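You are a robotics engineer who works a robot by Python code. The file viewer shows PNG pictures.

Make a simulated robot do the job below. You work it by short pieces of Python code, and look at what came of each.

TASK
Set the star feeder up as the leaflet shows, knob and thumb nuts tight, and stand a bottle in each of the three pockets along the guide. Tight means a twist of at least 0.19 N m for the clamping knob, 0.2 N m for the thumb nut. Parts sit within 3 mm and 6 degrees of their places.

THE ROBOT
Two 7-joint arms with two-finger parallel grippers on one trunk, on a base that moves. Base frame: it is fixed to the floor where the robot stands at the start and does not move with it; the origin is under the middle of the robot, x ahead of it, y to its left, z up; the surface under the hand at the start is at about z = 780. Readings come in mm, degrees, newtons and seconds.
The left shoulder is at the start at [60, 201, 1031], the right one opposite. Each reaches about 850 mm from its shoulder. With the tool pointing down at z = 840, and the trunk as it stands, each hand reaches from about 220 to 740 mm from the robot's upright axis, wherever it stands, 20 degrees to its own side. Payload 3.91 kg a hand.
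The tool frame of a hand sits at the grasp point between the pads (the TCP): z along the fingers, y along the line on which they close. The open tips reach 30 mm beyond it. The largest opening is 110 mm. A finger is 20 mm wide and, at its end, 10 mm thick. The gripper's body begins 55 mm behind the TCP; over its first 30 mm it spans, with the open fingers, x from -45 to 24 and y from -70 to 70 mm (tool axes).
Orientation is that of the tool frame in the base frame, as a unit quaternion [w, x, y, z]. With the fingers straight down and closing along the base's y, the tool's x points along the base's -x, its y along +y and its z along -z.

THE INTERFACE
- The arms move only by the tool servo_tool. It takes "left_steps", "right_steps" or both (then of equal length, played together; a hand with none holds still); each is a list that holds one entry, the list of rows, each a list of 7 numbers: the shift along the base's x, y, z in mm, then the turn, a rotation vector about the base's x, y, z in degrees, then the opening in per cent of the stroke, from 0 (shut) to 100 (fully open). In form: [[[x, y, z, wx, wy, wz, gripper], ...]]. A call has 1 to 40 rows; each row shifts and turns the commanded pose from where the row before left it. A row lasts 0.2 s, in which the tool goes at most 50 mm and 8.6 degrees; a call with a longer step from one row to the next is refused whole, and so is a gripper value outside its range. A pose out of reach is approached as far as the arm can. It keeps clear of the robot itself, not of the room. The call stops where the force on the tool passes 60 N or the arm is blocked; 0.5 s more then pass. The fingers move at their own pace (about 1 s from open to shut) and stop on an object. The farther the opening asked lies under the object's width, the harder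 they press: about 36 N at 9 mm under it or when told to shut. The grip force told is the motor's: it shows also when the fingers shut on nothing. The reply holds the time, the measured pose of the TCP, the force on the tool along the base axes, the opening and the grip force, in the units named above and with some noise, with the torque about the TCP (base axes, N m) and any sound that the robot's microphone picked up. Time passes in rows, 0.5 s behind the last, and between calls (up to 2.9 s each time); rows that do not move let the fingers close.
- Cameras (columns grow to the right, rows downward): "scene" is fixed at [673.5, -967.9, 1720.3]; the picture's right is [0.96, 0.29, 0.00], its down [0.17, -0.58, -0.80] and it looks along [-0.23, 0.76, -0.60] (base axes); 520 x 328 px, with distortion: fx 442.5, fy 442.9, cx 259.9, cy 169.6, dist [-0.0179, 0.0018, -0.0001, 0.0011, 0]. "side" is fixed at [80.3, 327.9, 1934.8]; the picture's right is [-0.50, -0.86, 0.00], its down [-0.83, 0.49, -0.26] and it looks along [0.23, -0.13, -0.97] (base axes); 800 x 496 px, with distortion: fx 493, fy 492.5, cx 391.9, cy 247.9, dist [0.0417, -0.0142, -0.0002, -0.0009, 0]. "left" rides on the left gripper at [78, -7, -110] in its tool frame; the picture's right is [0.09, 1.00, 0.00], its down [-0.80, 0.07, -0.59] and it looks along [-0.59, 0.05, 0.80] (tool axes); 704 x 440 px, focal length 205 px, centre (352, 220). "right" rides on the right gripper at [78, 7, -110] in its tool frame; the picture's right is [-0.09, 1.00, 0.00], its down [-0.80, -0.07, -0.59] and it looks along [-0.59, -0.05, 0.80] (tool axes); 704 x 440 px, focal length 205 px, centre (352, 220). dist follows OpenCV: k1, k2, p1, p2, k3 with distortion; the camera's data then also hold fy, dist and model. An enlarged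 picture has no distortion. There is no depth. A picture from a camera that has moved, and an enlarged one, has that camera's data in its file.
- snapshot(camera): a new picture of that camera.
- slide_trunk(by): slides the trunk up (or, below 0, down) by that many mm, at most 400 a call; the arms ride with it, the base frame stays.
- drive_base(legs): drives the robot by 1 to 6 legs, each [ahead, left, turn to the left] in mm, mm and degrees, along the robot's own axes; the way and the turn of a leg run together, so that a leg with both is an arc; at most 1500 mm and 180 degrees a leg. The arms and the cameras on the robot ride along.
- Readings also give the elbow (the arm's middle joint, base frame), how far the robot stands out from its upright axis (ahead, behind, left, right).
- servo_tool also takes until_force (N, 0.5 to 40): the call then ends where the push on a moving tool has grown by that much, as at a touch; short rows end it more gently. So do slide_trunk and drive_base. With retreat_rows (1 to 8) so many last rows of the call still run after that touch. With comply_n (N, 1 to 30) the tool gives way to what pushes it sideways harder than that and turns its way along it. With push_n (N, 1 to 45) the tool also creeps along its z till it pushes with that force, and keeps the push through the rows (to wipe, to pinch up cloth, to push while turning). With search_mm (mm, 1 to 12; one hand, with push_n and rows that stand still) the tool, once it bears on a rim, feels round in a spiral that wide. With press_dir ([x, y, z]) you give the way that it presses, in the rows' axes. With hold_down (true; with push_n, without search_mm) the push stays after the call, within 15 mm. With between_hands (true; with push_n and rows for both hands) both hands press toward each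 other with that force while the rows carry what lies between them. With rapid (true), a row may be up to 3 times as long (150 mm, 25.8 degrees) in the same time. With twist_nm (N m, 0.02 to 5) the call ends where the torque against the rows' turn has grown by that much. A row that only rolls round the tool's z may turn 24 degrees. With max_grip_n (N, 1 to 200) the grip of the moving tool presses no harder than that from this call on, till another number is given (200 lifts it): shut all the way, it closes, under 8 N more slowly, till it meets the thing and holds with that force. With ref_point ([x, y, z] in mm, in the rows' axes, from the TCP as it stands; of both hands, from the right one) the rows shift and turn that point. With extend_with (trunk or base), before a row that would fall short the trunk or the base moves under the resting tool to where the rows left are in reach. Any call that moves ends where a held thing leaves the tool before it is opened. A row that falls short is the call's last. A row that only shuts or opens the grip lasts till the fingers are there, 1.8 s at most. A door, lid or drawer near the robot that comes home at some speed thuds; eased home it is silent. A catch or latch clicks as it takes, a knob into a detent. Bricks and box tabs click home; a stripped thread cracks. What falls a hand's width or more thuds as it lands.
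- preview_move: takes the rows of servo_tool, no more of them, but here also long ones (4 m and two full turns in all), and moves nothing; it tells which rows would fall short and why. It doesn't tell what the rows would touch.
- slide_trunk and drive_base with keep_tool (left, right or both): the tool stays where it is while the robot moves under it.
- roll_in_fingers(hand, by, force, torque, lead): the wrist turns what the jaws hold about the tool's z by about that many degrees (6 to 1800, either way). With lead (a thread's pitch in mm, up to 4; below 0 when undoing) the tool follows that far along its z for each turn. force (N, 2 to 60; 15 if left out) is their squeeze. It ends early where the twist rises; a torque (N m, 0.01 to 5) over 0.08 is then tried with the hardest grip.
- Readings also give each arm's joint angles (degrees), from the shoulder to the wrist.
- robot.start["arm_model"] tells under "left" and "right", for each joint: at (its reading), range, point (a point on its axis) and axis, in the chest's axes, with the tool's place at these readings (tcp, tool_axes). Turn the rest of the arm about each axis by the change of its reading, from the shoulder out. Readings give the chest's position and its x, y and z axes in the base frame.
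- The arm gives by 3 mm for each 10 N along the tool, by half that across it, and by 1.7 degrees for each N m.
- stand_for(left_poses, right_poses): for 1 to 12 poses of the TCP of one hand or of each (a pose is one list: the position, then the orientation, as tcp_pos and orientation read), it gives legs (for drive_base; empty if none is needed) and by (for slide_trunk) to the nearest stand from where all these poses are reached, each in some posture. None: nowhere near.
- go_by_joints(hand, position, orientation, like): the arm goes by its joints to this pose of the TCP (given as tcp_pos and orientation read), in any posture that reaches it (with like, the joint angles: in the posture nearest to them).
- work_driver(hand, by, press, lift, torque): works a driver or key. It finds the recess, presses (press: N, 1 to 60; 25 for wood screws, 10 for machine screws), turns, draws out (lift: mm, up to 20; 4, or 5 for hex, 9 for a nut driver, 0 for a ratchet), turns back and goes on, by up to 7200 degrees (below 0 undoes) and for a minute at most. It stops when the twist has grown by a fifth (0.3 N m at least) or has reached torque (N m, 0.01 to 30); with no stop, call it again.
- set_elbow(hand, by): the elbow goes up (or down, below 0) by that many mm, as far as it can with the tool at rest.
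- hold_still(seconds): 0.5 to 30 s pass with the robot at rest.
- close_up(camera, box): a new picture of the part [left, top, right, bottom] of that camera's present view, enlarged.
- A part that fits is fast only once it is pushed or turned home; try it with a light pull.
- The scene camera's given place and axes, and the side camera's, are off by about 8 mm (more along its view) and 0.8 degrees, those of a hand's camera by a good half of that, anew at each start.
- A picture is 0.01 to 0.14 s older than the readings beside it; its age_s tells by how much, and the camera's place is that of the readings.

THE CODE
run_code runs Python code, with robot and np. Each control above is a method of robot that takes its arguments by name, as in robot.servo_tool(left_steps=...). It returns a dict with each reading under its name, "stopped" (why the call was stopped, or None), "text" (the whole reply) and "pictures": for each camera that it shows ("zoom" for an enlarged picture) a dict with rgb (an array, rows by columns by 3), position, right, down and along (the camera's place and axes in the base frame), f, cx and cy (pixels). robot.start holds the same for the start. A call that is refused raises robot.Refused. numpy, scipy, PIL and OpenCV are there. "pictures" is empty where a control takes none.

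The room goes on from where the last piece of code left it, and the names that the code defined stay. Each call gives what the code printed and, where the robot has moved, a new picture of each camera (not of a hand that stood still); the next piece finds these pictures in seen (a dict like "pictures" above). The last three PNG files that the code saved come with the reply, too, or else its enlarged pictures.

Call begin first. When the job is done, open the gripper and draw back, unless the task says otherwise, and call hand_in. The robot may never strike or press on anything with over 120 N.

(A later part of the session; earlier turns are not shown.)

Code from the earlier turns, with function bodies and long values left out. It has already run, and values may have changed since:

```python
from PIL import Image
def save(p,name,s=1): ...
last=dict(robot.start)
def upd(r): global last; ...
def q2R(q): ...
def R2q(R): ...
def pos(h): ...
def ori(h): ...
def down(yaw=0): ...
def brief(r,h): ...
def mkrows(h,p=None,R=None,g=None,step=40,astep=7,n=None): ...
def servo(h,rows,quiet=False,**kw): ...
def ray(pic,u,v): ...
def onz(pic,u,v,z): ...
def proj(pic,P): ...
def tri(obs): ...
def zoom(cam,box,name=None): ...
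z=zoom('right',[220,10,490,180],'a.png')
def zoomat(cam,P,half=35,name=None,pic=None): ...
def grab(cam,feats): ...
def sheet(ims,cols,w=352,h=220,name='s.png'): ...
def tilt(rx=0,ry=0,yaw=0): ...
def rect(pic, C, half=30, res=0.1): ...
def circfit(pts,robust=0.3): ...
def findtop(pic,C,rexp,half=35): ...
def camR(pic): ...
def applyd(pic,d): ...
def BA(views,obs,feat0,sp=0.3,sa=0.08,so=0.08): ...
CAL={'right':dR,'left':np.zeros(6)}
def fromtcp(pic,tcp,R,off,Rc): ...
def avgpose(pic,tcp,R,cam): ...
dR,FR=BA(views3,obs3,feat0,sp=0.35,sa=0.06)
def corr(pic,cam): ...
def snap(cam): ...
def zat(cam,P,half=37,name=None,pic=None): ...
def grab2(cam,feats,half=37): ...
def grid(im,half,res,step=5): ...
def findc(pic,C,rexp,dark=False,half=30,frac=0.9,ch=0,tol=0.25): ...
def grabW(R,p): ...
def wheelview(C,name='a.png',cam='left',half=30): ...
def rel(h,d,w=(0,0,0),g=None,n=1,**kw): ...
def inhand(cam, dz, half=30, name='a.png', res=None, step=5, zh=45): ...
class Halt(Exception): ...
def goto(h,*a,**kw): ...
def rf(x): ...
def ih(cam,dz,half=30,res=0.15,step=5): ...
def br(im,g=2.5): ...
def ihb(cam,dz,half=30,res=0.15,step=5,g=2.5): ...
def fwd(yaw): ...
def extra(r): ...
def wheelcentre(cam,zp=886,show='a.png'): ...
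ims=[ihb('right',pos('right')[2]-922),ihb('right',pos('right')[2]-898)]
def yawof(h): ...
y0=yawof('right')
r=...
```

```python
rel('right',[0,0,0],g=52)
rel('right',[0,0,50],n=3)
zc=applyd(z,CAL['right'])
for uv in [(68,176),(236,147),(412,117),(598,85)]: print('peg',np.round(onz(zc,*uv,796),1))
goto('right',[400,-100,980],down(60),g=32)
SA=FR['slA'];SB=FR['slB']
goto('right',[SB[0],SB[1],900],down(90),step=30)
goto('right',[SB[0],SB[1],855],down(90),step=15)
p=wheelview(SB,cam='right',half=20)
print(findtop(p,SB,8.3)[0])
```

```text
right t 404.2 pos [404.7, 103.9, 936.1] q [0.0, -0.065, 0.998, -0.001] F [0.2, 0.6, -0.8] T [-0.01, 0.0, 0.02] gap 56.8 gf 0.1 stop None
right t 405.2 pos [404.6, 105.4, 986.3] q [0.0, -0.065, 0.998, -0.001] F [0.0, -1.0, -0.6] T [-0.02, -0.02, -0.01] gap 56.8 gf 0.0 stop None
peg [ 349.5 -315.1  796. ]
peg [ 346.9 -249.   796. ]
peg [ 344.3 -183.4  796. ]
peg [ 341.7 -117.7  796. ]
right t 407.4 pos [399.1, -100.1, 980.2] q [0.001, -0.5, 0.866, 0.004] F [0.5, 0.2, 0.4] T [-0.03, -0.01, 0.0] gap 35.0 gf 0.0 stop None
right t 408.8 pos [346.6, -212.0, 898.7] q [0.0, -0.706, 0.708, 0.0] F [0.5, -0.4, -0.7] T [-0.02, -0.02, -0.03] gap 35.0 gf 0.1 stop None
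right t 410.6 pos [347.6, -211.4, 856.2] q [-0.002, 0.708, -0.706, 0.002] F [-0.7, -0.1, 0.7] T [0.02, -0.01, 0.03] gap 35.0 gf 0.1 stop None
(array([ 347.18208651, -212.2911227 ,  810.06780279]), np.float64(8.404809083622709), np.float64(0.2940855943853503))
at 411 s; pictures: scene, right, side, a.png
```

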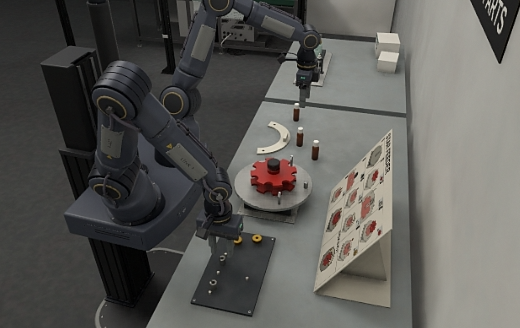

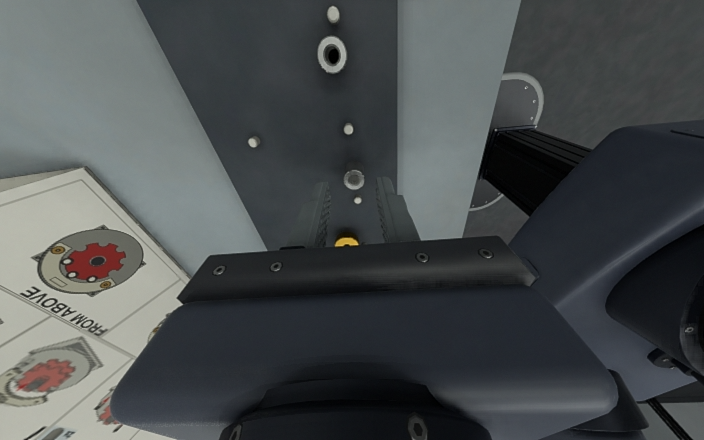

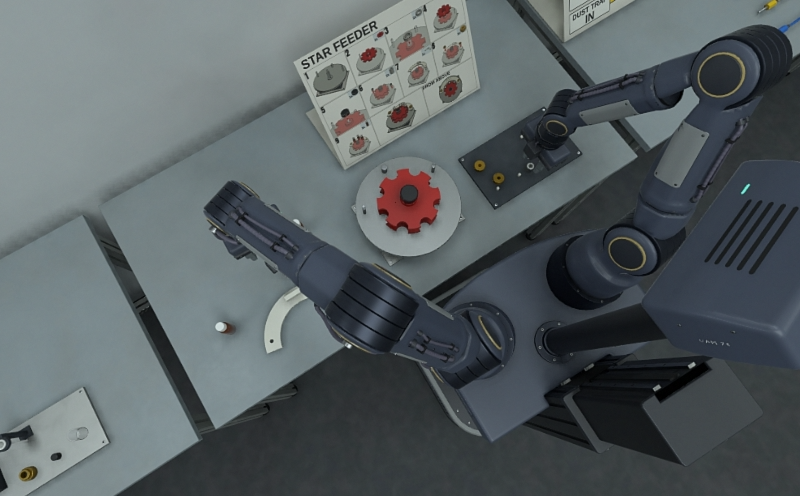

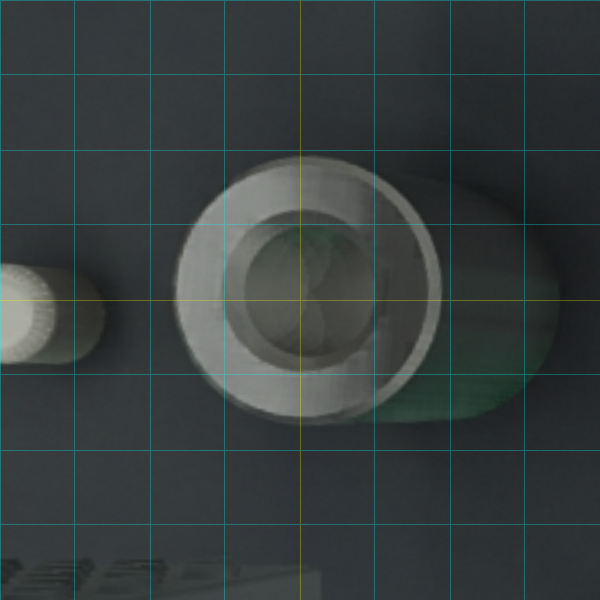

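```python
r=goto('right',[347,-212,815],down(90),step=2.5,until_force=3)
zt=pos('right')[2]
rel('right',[0,0,3])
rel('right',[0,0,0],g=0,max_grip_n=20)
rel('right',[0,0,0],n=3)
zg=pos('right')[2]
ims=[ihb('right',zg-810,20,0.1,2,1.5)]
rel('right',[0,0,25],n=5)
upd(robot.hold_still(seconds=2));print(last['right_mean force'],last['right_finger_gap'])
ims.append(ihb('right',zg-810,20,0.1,2,1.5))
sheet(ims,2,400,400,'a.png')
```

```text
right t 414.7 pos [347.1, -212.7, 817.2] q [0.0, 0.708, -0.706, 0.0] F [0.5, -0.9, 1.7] T [0.04, -0.05, 0.01] gap 35.0 gf 0.0 stop stopped in row 17 (right hand): the force on the tool changed by as much as was asked; the commanded pose now lies on the row's line, as far along as the tool got
right t 415.1 pos [346.3, -211.4, 821.1] q [0.0, 0.708, -0.706, 0.0] F [0.2, 0.6, -0.2] T [0.01, 0.03, -0.01] gap 35.0 gf 0.1 stop None
right t 416.7 pos [346.8, -210.9, 821.2] q [-0.001, -0.705, 0.709, -0.001] F [-0.4, 0.6, 0.0] T [-0.02, -0.01, 0.01] gap 17.1 gf 17.7 stop None
right t 417.4 pos [346.8, -210.9, 821.1] q [-0.001, -0.705, 0.709, -0.001] F [0.3, -0.9, -0.5] T [-0.03, -0.01, -0.01] gap 17.1 gf 17.3 stop None
right t 418.7 pos [347.7, -211.7, 846.2] q [-0.001, -0.705, 0.709, -0.001] F [-0.2, 0.9, 0.1] T [0.01, -0.02, -0.01] gap 17.1 gf 17.6 stop None
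[-0.1, -0.22, -0.12] 17.1
at 421 s; pictures: scene, right, side, a.png
```

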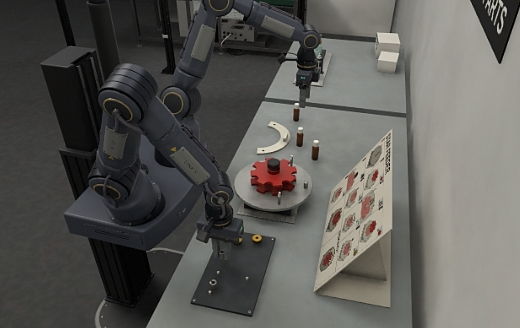

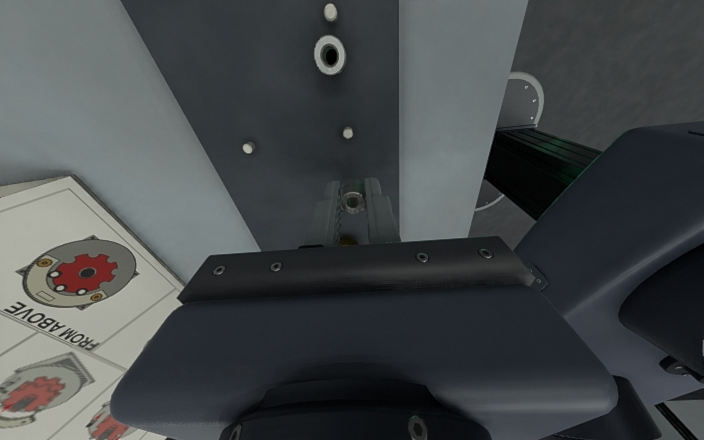

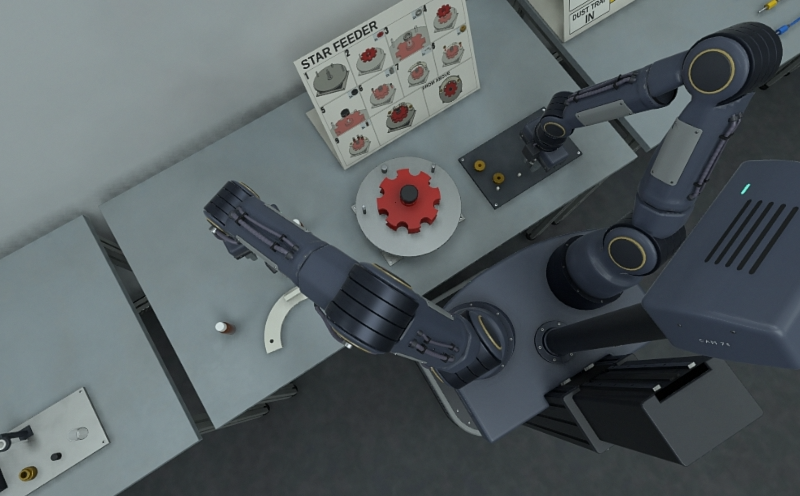

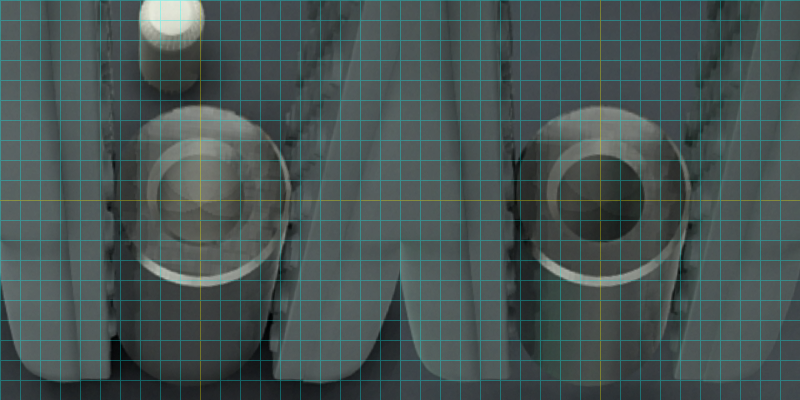

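```python
SL=np.array([439.9,204.5,881.5]);SR=np.array([447.3,9.6,881.5])
goto('right',[380,-170,880],down(90),step=15)
goto('right',[440,-60,965],down(90),step=15)
goto('right',[470,100,965],down(90),step=15)
goto('right',[SL[0],SL[1]-0.6,945],down(90),step=15)
upd(robot.hold_still(seconds=0.6));print(pos('right'))
ims=[ihb('right',zg-810,20,0.1,2,1.5),ihb('right',pos('right')[2]-881.5,10,0.05,1,1.2),ihb('right',pos('right')[2]-840,10,0.05,1,1.2)]
sheet(ims,3,400,400,'a.png')
```

```text
right t 422.9 pos [378.2, -170.9, 879.7] q [0.002, 0.708, -0.706, 0.0] F [-0.3, -0.2, -0.2] T [-0.06, 0.04, 0.0] gap 17.1 gf 17.9 stop None
right t 425.6 pos [439.1, -59.4, 965.2] q [-0.002, 0.709, -0.705, -0.001] F [0.3, 0.1, 0.4] T [-0.04, 0.0, -0.03] gap 17.1 gf 17.7 stop None
right t 428.3 pos [470.9, 100.1, 964.3] q [0.001, -0.706, 0.708, 0.002] F [-0.9, -0.1, 0.6] T [-0.02, -0.01, -0.03] gap 17.1 gf 17.7 stop None
right t 430.4 pos [440.8, 203.4, 945.8] q [-0.001, -0.706, 0.709, -0.003] F [-0.2, 0.2, 0.4] T [0.01, 0.04, -0.02] gap 17.1 gf 17.3 stop None
[440.8 203.4 945.9]
at 431 s; pictures: scene, right, side, a.png
```

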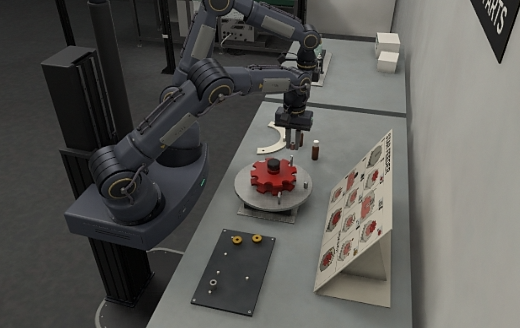

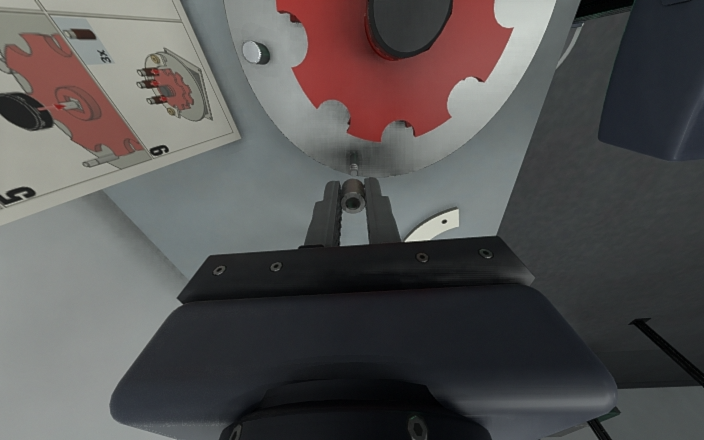

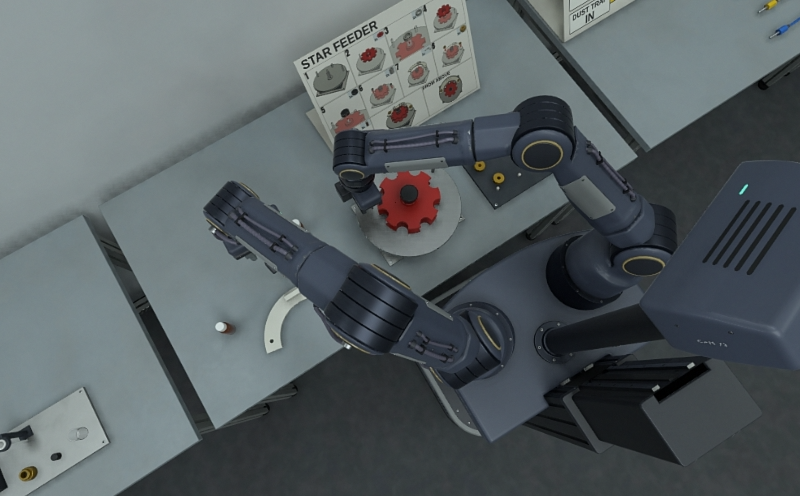

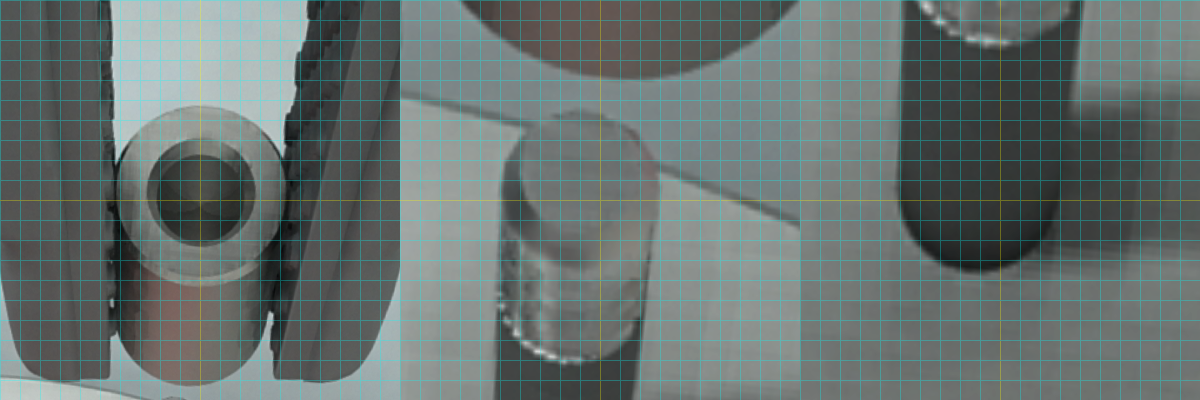

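```python
rel('right',[-1.0,0.3,-22],n=5)
r=rel('right',[0,0,-54],n=27,until_force=4)
upd(robot.hold_still(seconds=0.6));print(last['right_mean force'],pos('right'))
ims=[ihb('right',zg-810,20,0.1,2,1.5)];sheet(ims,1,400,400,'a.png')
zoom('scene',[260,130,330,190],'b.png');
```

```text
right t 432.5 pos [439.1, 204.5, 925.0] q [-0.001, -0.706, 0.709, -0.003] F [0.1, -1.0, 0.2] T [-0.01, -0.01, 0.0] gap 17.1 gf 17.7 stop None
right t 435.7 pos [439.8, 204.2, 900.8] q [-0.001, -0.706, 0.709, -0.002] F [-0.5, -0.1, -1.1] T [-0.04, 0.03, 0.0] gap 17.1 gf 17.8 stop stopped in row 14 (right hand): the force on the tool changed by as much as was asked; the commanded pose now lies on the row's line, as far along as the tool got
[-0.27, 0.13, -0.47] [440.  204.  900.9]
at 436 s; pictures: scene, right, side, a.png, b.png
```

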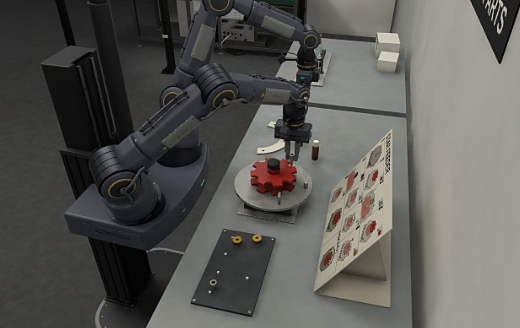

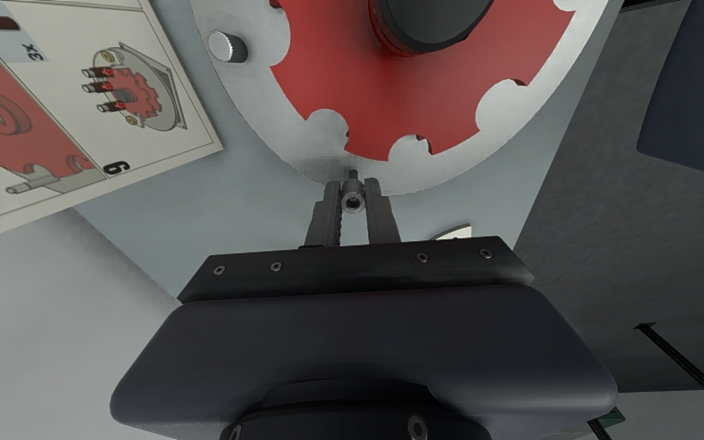

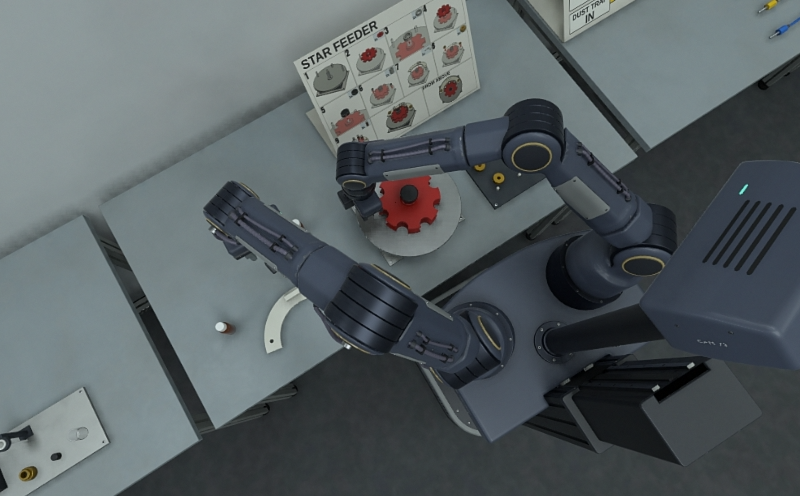

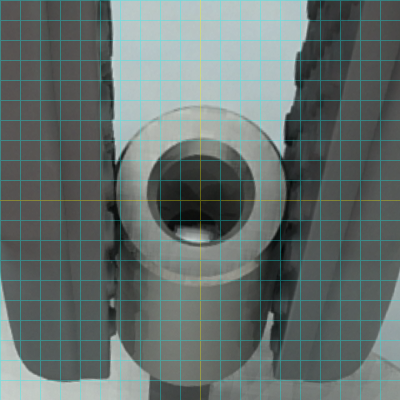

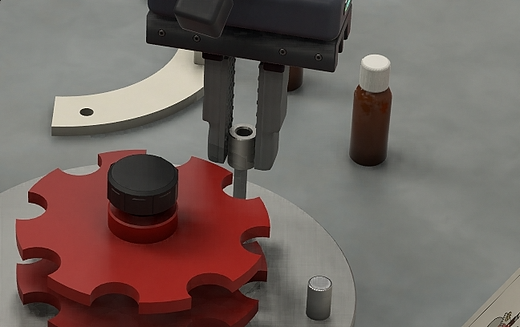

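```python
r=rel('right',[0,0,-33],n=22,until_force=6)
upd(robot.hold_still(seconds=0.6));print(last['right_mean force'],pos('right'))
ims=[ihb('right',zg-810,20,0.1,2,1.5)];sheet(ims,1,400,400,'a.png')
zoom('scene',[260,130,330,190],'b.png');
```

```text
right t 441.2 pos [439.1, 204.6, 872.1] q [-0.002, -0.705, 0.71, -0.003] F [-0.3, -3.0, -0.1] T [-0.05, 0.02, 0.06] gap 17.1 gf 17.2 stop stopped in row 22 (right hand): the force on the tool changed by as much as was asked; the commanded pose now lies on the row's line, as far along as the tool got
[0.2, -2.62, 0.73] [439.  204.6 872.1]
at 442 s; pictures: scene, right, side, a.png, b.png
```

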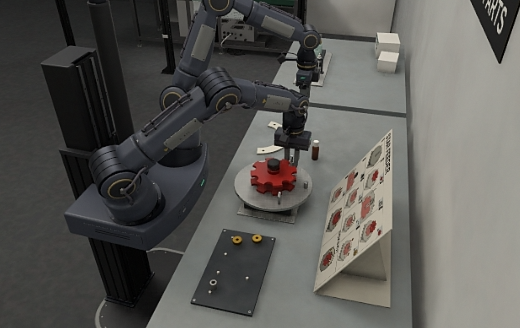

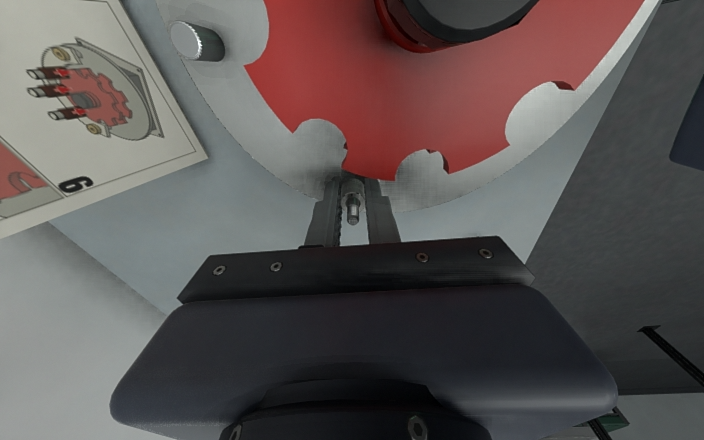

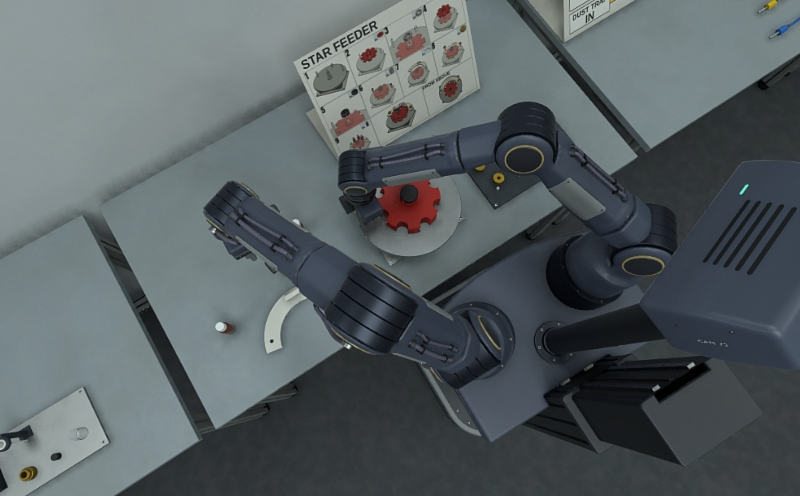

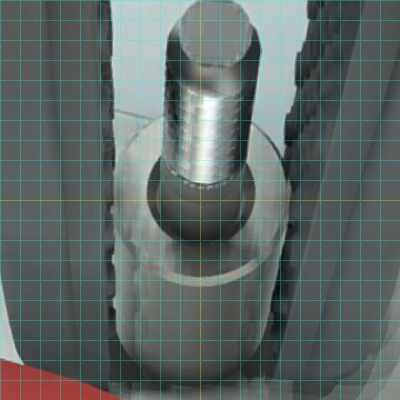

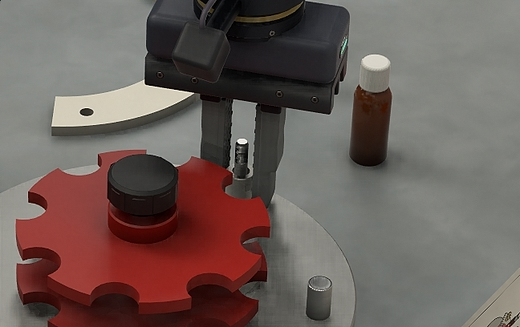

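```python
SL=np.array([439.5,204.7,881.5])
rel('right',[0,0,0],g=28)
rel('right',[0,0,95],n=6)
goto('right',[470,60,975],down(90),g=32)
goto('right',[SA[0],SA[1],920],down(90),step=35)
goto('right',[SA[0],SA[1],855],down(90),step=15)
upd(robot.hold_still(seconds=0.6));print(pos('right'))
p=zat('right',SA,37);res=findtop(p,SA,8.3)[0];print(res)
ims=[ihb('right',pos('right')[2]-810,20,0.1,2,1.5)];sheet(ims,1,400,400,'a.png')
```

```text
right t 442.8 pos [438.9, 204.4, 873.5] q [-0.002, -0.706, 0.708, -0.003] F [-0.3, 0.1, 0.8] T [0.0, -0.01, -0.02] gap 31.1 gf 0.2 stop None
right t 444.3 pos [439.7, 204.9, 968.5] q [-0.002, -0.706, 0.708, -0.003] F [0.2, 0.4, 0.5] T [0.03, 0.02, -0.01] gap 31.1 gf 0.1 stop None
right t 445.6 pos [469.2, 59.4, 974.3] q [-0.001, 0.708, -0.707, -0.003] F [-0.1, -0.8, 0.6] T [0.0, -0.01, 0.03] gap 34.9 gf 0.0 stop None
right t 448.8 pos [352.6, -294.7, 921.5] q [-0.001, -0.707, 0.707, -0.002] F [0.1, -0.2, 0.9] T [-0.01, -0.03, -0.02] gap 34.9 gf 0.0 stop None
right t 450.3 pos [353.1, -295.2, 852.6] q [-0.001, -0.707, 0.707, -0.002] F [-0.6, 0.2, 0.4] T [0.03, -0.02, 0.0] gap 34.9 gf 0.0 stop None
[ 353.2 -295.2  853. ]
(array([ 353.94932497, -295.978952  ,  809.94453927]), np.float64(8.516715430382593), np.float64(0.16410811067765263))
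at 451 s; pictures: scene, right, side, a.png
```

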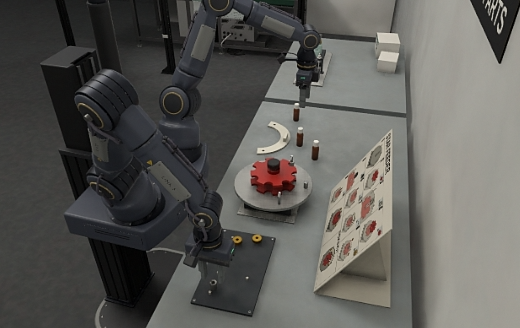

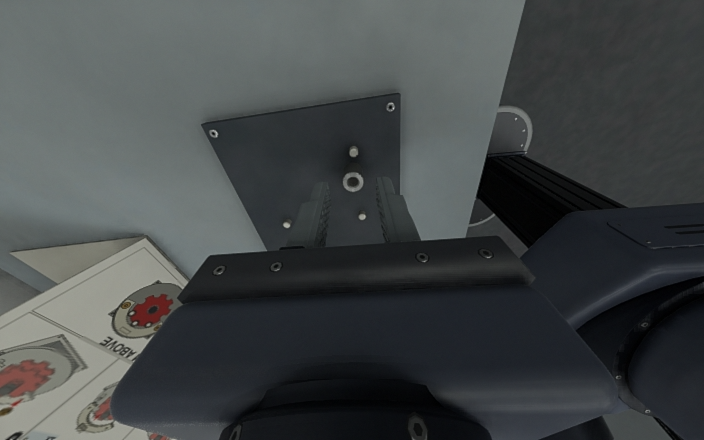

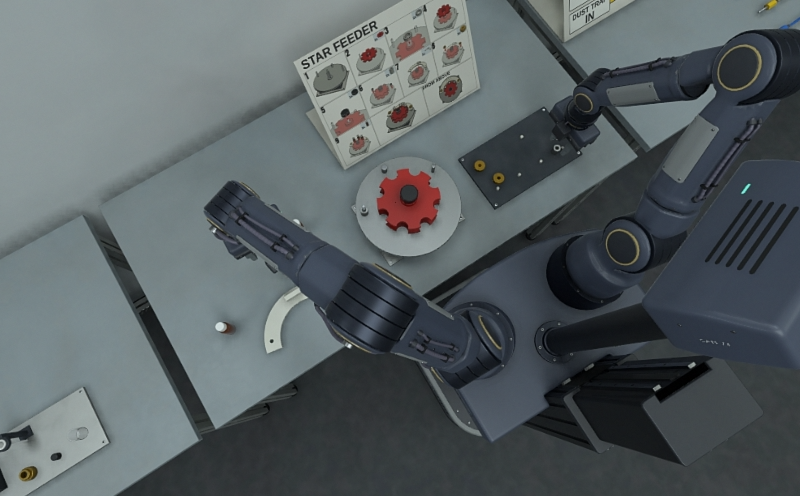

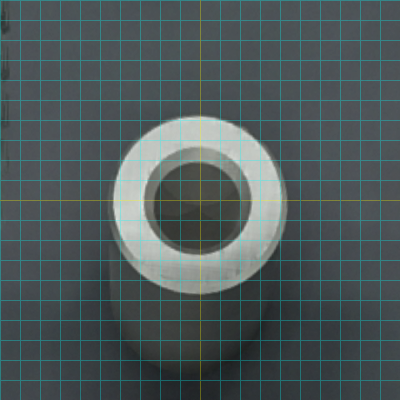

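```python
r=goto('right',[353.3,-295.4,821],down(90),step=4,until_force=3)
assert not r['stopped']
rel('right',[0,0,0],g=0,max_grip_n=20)
rel('right',[0,0,0],n=3)
zg=pos('right')[2]
rel('right',[0,0,30],n=5)
assert last['right_finger_gap']>15
goto('right',[400,-180,880],down(90),step=15)
goto('right',[440,-70,945],down(90),step=15)
goto('right',[SR[0],SR[1]-0.6,945],down(90),step=15)
upd(robot.hold_still(seconds=0.6));print(pos('right'))
ims=[ihb('right',zg-810,20,0.1,2,1.5),ihb('right',pos('right')[2]-881.5,10,0.05,1,1.2),ihb('right',pos('right')[2]-840,10,0.05,1,1.2)]
sheet(ims,3,400,400,'a.png')
```

```text
right t 453.0 pos [353.8, -294.1, 820.5] q [-0.001, 0.707, -0.707, -0.003] F [0.2, 0.3, -0.2] T [0.0, 0.0, -0.02] gap 34.9 gf 0.0 stop None
right t 454.4 pos [353.4, -294.6, 820.5] q [-0.001, 0.707, -0.707, -0.003] F [0.4, 0.8, 1.7] T [0.04, 0.02, 0.0] gap 17.1 gf 17.3 stop None
right t 455.1 pos [353.4, -294.6, 820.5] q [0.002, -0.707, 0.707, 0.003] F [0.5, 0.4, 1.1] T [0.04, 0.02, 0.02] gap 17.1 gf 17.2 stop None
right t 456.5 pos [352.4, -294.5, 850.5] q [0.002, -0.707, 0.707, 0.003] F [-0.6, -0.7, -0.1] T [-0.02, -0.03, -0.01] gap 17.1 gf 16.8 stop None
right t 458.8 pos [401.2, -180.4, 880.5] q [-0.002, -0.707, 0.707, -0.002] F [0.4, 1.3, -1.2] T [-0.01, 0.0, -0.03] gap 17.1 gf 16.6 stop None
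right t 461.7 pos [440.9, -70.7, 946.3] q [0.0, 0.708, -0.707, -0.002] F [-0.2, 0.0, 0.6] T [-0.03, 0.0, -0.03] gap 17.1 gf 17.2 stop None
right t 463.2 pos [445.6, 11.6, 944.3] q [0.002, -0.707, 0.707, 0.0] F [-0.6, -0.2, 0.9] T [0.02, 0.02, 0.02] gap 17.1 gf 17.2 stop None
[445.2   9.8 942.7]
at 464 s; pictures: scene, right, side, a.png
```

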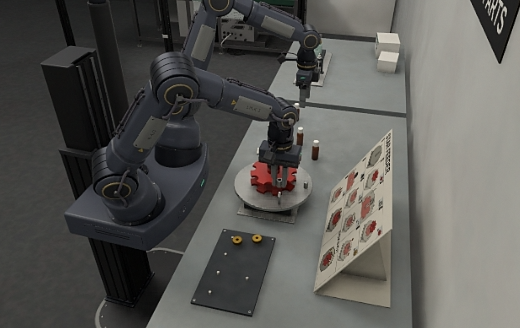

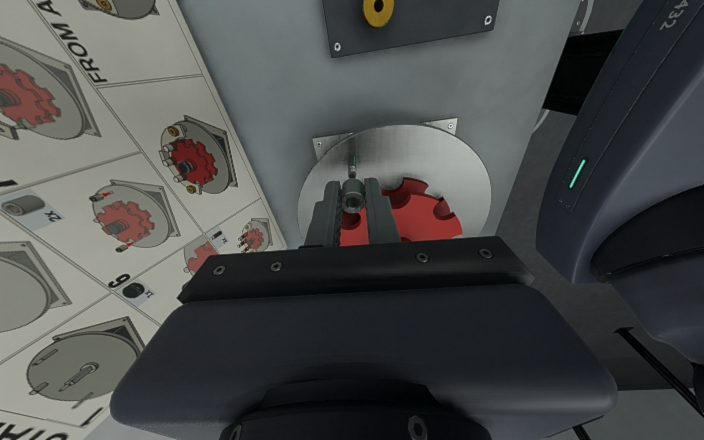

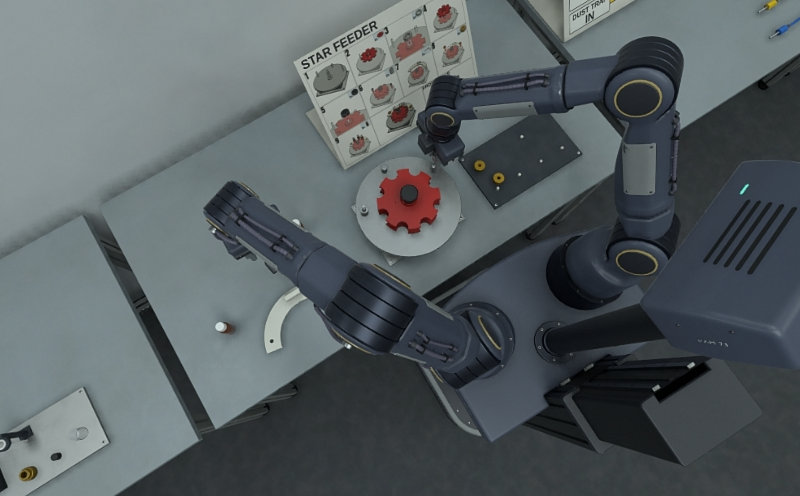

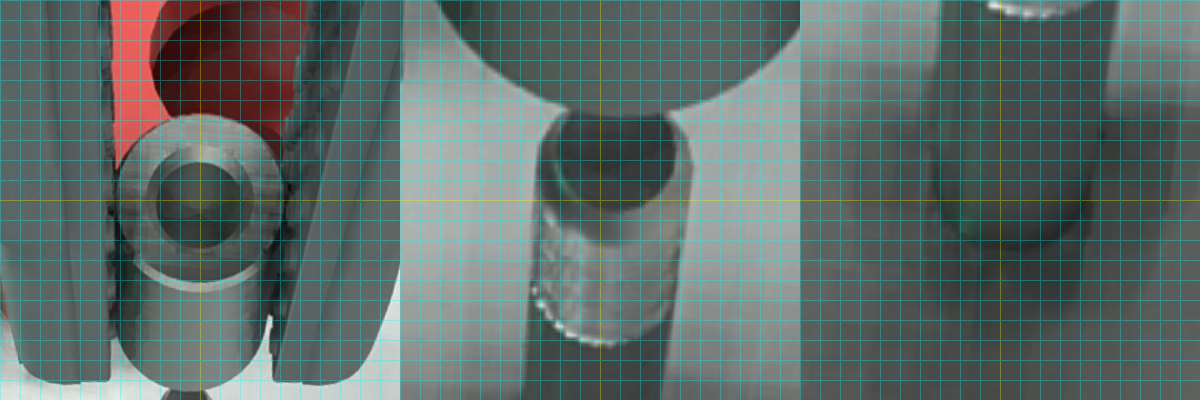

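```python
rel('right',[0.7,1.7,-20],n=5)
r=rel('right',[0,0,-56],n=28,until_force=5)
upd(robot.hold_still(seconds=0.6));print(last['right_mean force'],pos('right'))
ims=[ihb('right',zg-810,20,0.1,2,1.5)];sheet(ims,1,400,400,'a.png')
zoom('scene',[245,160,315,220],'b.png');
```

```text
right t 465.1 pos [446.8, 11.4, 923.3] q [0.002, -0.707, 0.707, 0.0] F [0.4, 0.3, -0.3] T [0.0, -0.01, -0.02] gap 17.1 gf 17.4 stop None
right t 471.2 pos [446.4, 10.8, 872.6] q [0.002, -0.707, 0.707, 0.0] F [0.2, 1.2, -1.0] T [0.05, -0.01, -0.02] gap 17.1 gf 17.3 stop stopped in row 28 (right hand): the force on the tool changed by as much as was asked; the commanded pose now lies on the row's line, as far along as the tool got
[-0.08, 1.31, -0.76] [446.4  10.8 872.7]
at 472 s; pictures: scene, right, side, a.png, b.png
```

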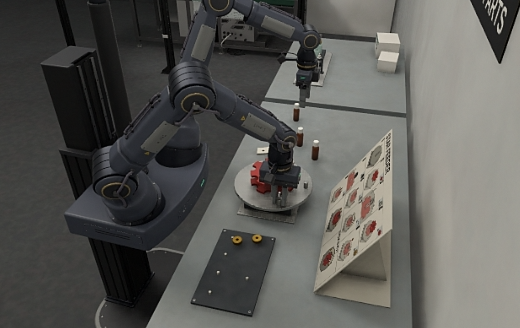

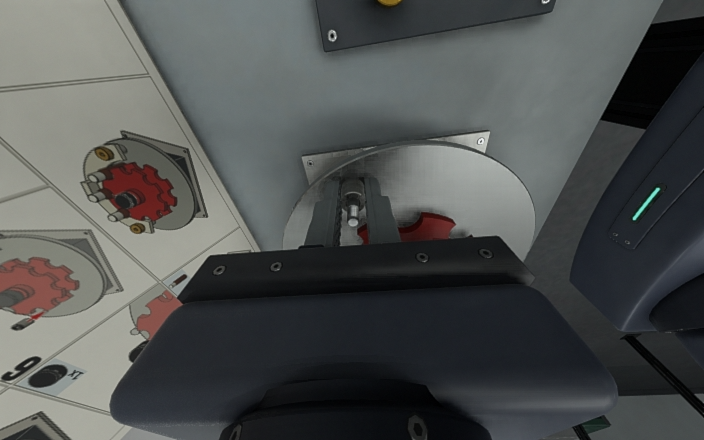

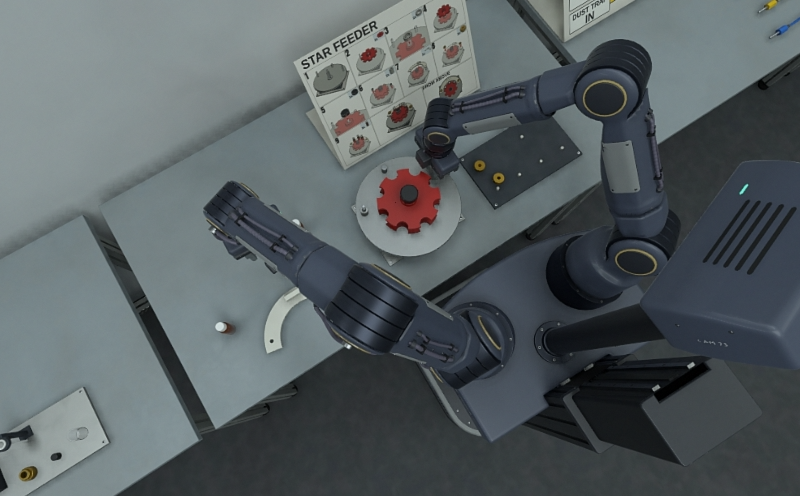

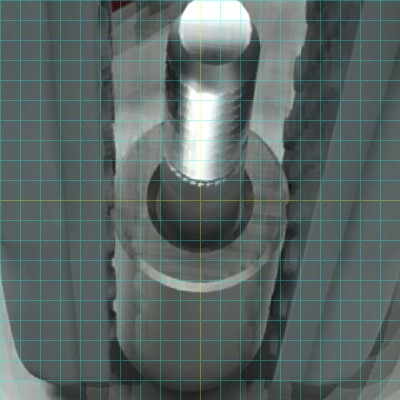

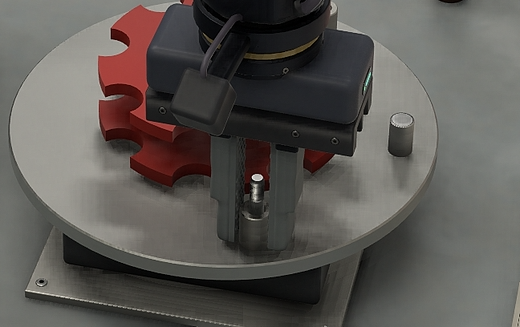

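```python
SR=np.array([446.7,10.8,881.5])
rel('right',[0,0,0],g=28)
rel('right',[0,0,95],n=6)
goto('right',[400,-200,980],down(0),g=45)
goto('left',[400,441,950],down(0),g=30)
g1=zat('left',[330,440,786],110)
t1=zat('left',[368,441,795],37)
goto('left',[368,441,900],down(92.4))
t2=zat('left',[368,441,795],37)
im,_=rect(g1,[330,440,786],125,0.3);Image.fromarray(grid(im,125,.3,10)).save('a.png')
ims=[]
for zz in (786,800):
  for t in (t1,t2):
    im,_=rect(t,[368,441,zz],30,0.12);ims.append(grid(im,30,.12,5))
sheet(ims,2,500,500,'b.png')
```

```text
right t 472.6 pos [446.7, 10.7, 872.6] q [0.002, -0.707, 0.707, 0.0] F [-0.6, 0.1, 0.7] T [-0.02, 0.02, 0.01] gap 31.1 gf 0.1 stop None
right t 474.2 pos [446.9, 11.9, 968.6] q [0.002, -0.707, 0.707, 0.0] F [0.3, -0.6, 0.4] T [0.0, 0.02, 0.01] gap 31.1 gf 0.1 stop None
right t 477.3 pos [399.6, -200.9, 980.2] q [-0.001, 0.0, 1.0, 0.001] F [-0.4, -0.3, 0.0] T [-0.01, 0.02, 0.02] gap 49.3 gf 0.0 stop None
left t 478.2 pos [401.5, 442.3, 950.5] q [0.0, 0.002, 1.0, -0.001] F [0.2, -0.2, 1.6] T [0.01, 0.01, 0.0] gap 32.9 gf 0.0 stop None
left t 481.4 pos [367.6, 439.3, 899.9] q [0.003, 0.725, -0.689, -0.001] F [1.0, 0.7, 0.5] T [0.04, 0.03, -0.01] gap 32.9 gf 0.1 stop None
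at 481 s; pictures: scene, right, left, side, a.png, b.png
```

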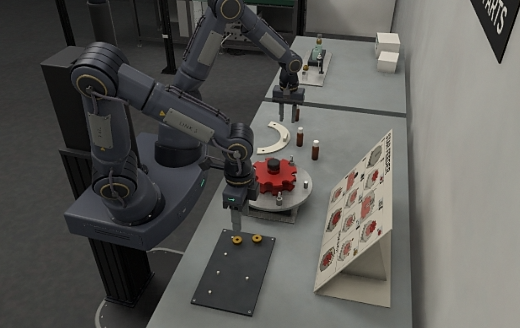

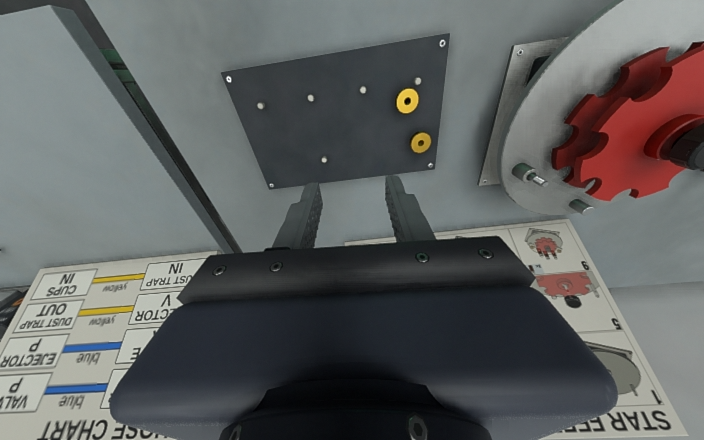

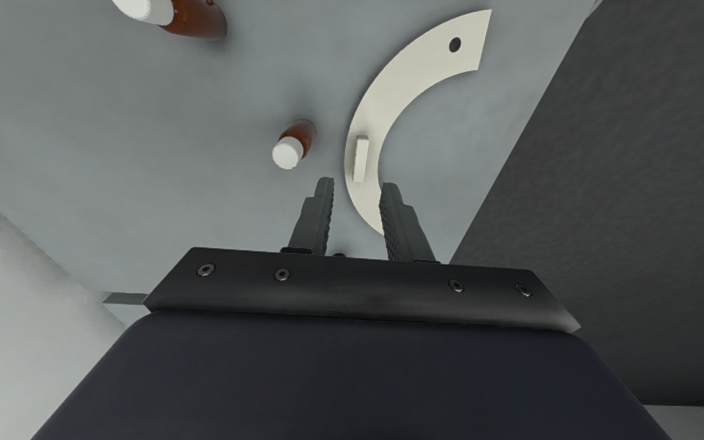

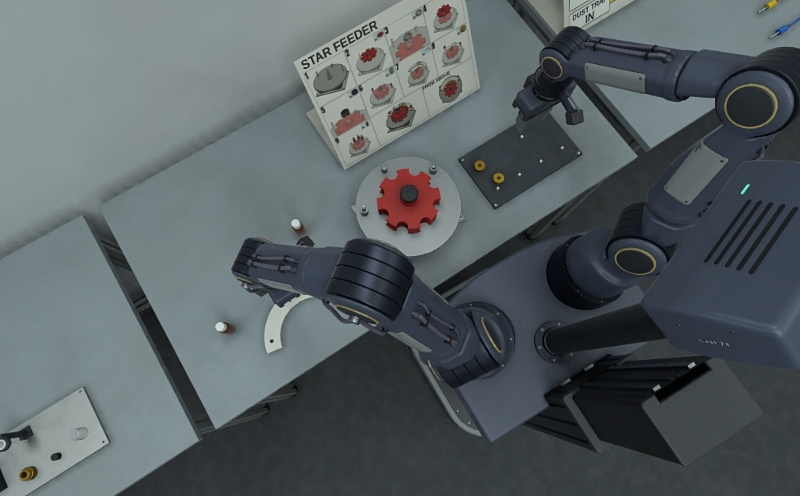

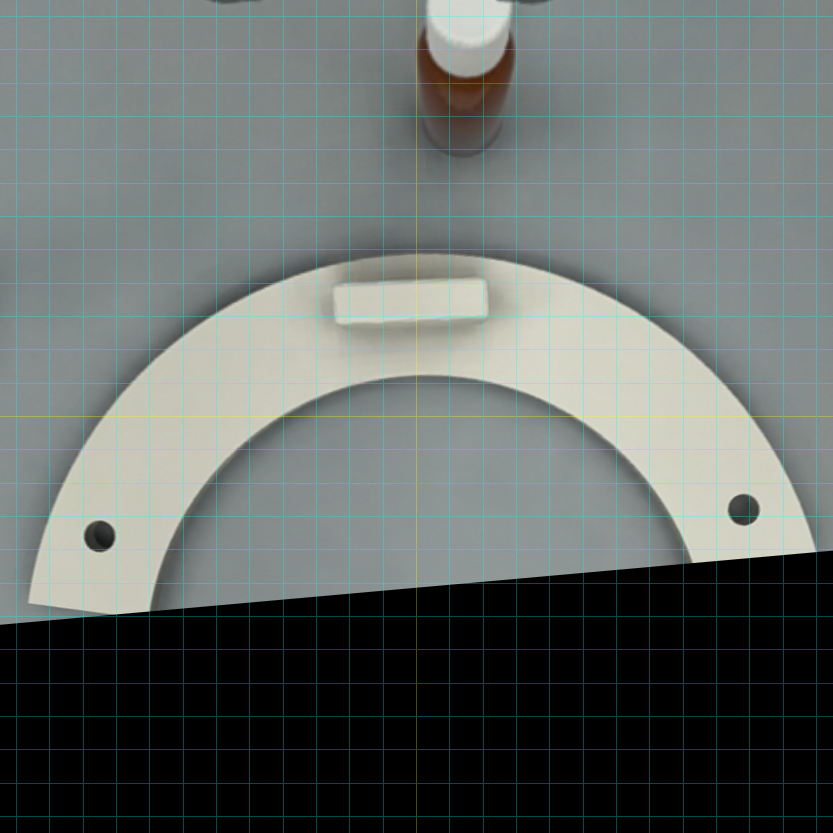

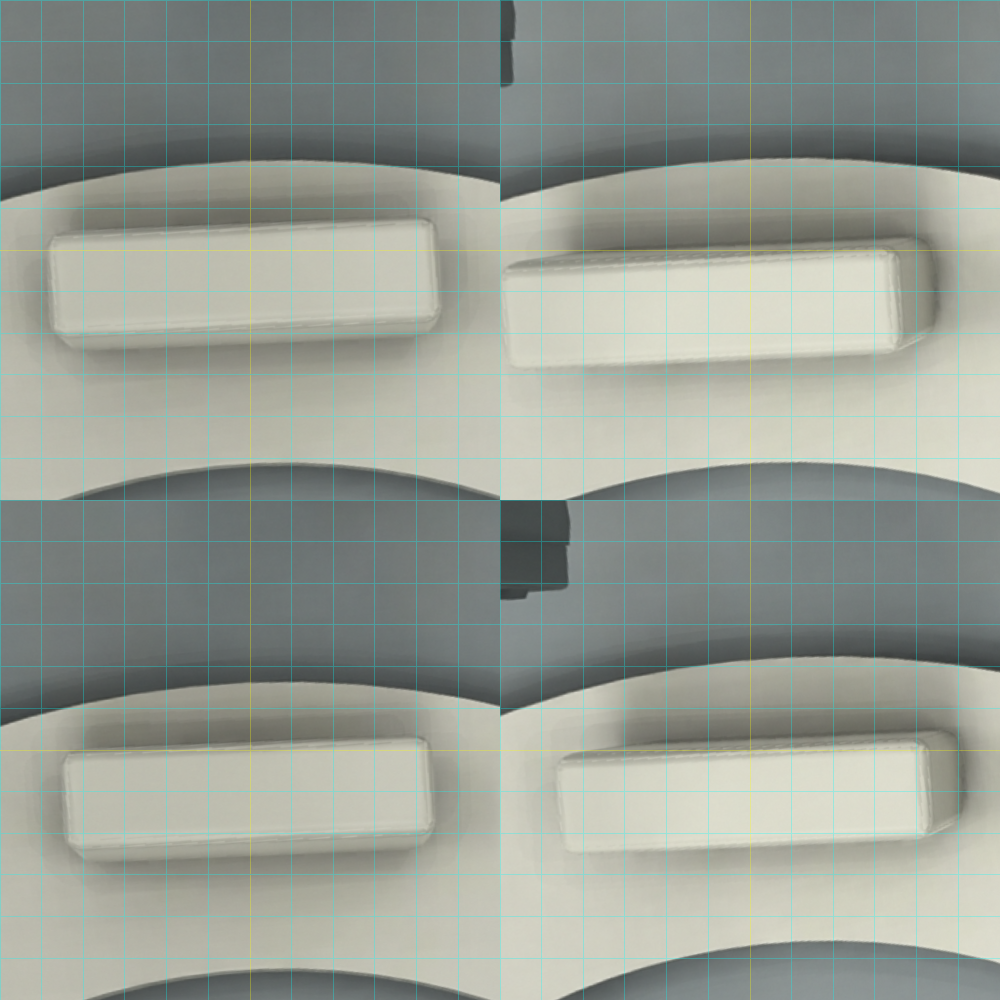

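```python
goto('left',[362.6,441,845],down(92.4),step=15,until_force=5)
r=rel('left',[0,0,-36],n=18,until_force=3)
rel('left',[0,0,1])
rel('left',[0,0,0],g=0)
rel('left',[0,0,0],n=2)
zg=pos('left')[2]
def guideview(dz):
    q=inhand('left',dz,name=None,zh=130)
    im,toW=rect(q,[-30,30,-dz],100,0.25);return q,grid(im,100,.25,10)
q0,i0=guideview(zg-786)
rel('left',[0,0,15],n=5)
upd(robot.hold_still(seconds=2));print(last['left_mean force'],last['left_ft_torque'])
q1,i1=guideview(zg-786)
sheet([i0,i1],2,700,700,'a.png')
```

```text
left t 483.9 pos [362.7, 440.6, 844.7] q [0.001, 0.721, -0.693, 0.0] F [-0.6, -0.8, 0.6] T [-0.01, -0.01, -0.02] gap 32.9 gf 0.0 stop None
left t 487.5 pos [362.0, 441.7, 818.7] q [0.001, 0.721, -0.693, 0.0] F [-0.1, -0.1, -0.9] T [0.01, 0.01, -0.01] gap 32.9 gf 0.0 stop stopped in row 15 (left hand): the force on the tool changed by as much as was asked; the commanded pose now lies on the row's line, as far along as the tool got
left t 488.1 pos [361.9, 440.9, 819.4] q [0.001, 0.721, -0.693, 0.0] F [-0.6, -0.5, 0.4] T [-0.03, -0.02, -0.02] gap 32.9 gf 0.0 stop None
left t 488.8 pos [361.8, 441.1, 819.5] q [0.001, 0.721, -0.693, 0.0] F [0.4, 0.3, -0.3] T [0.03, -0.06, 0.0] gap 11.3 gf 35.5 stop None
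left t 489.3 pos [361.8, 441.1, 819.5] q [0.001, 0.721, -0.693, 0.001] F [-0.2, 0.0, -0.7] T [0.05, -0.01, 0.02] gap 11.2 gf 36.4 stop None
left t 490.6 pos [360.7, 441.1, 833.7] q [0.001, 0.721, -0.693, 0.0] F [-0.5, 0.1, -0.5] T [-0.02, -0.02, 0.0] gap 11.2 gf 35.7 stop None
[-0.1, 0.11, -1.37] [-0.02, -0.03, 0.02]
at 493 s; pictures: scene, left, side, a.png
```

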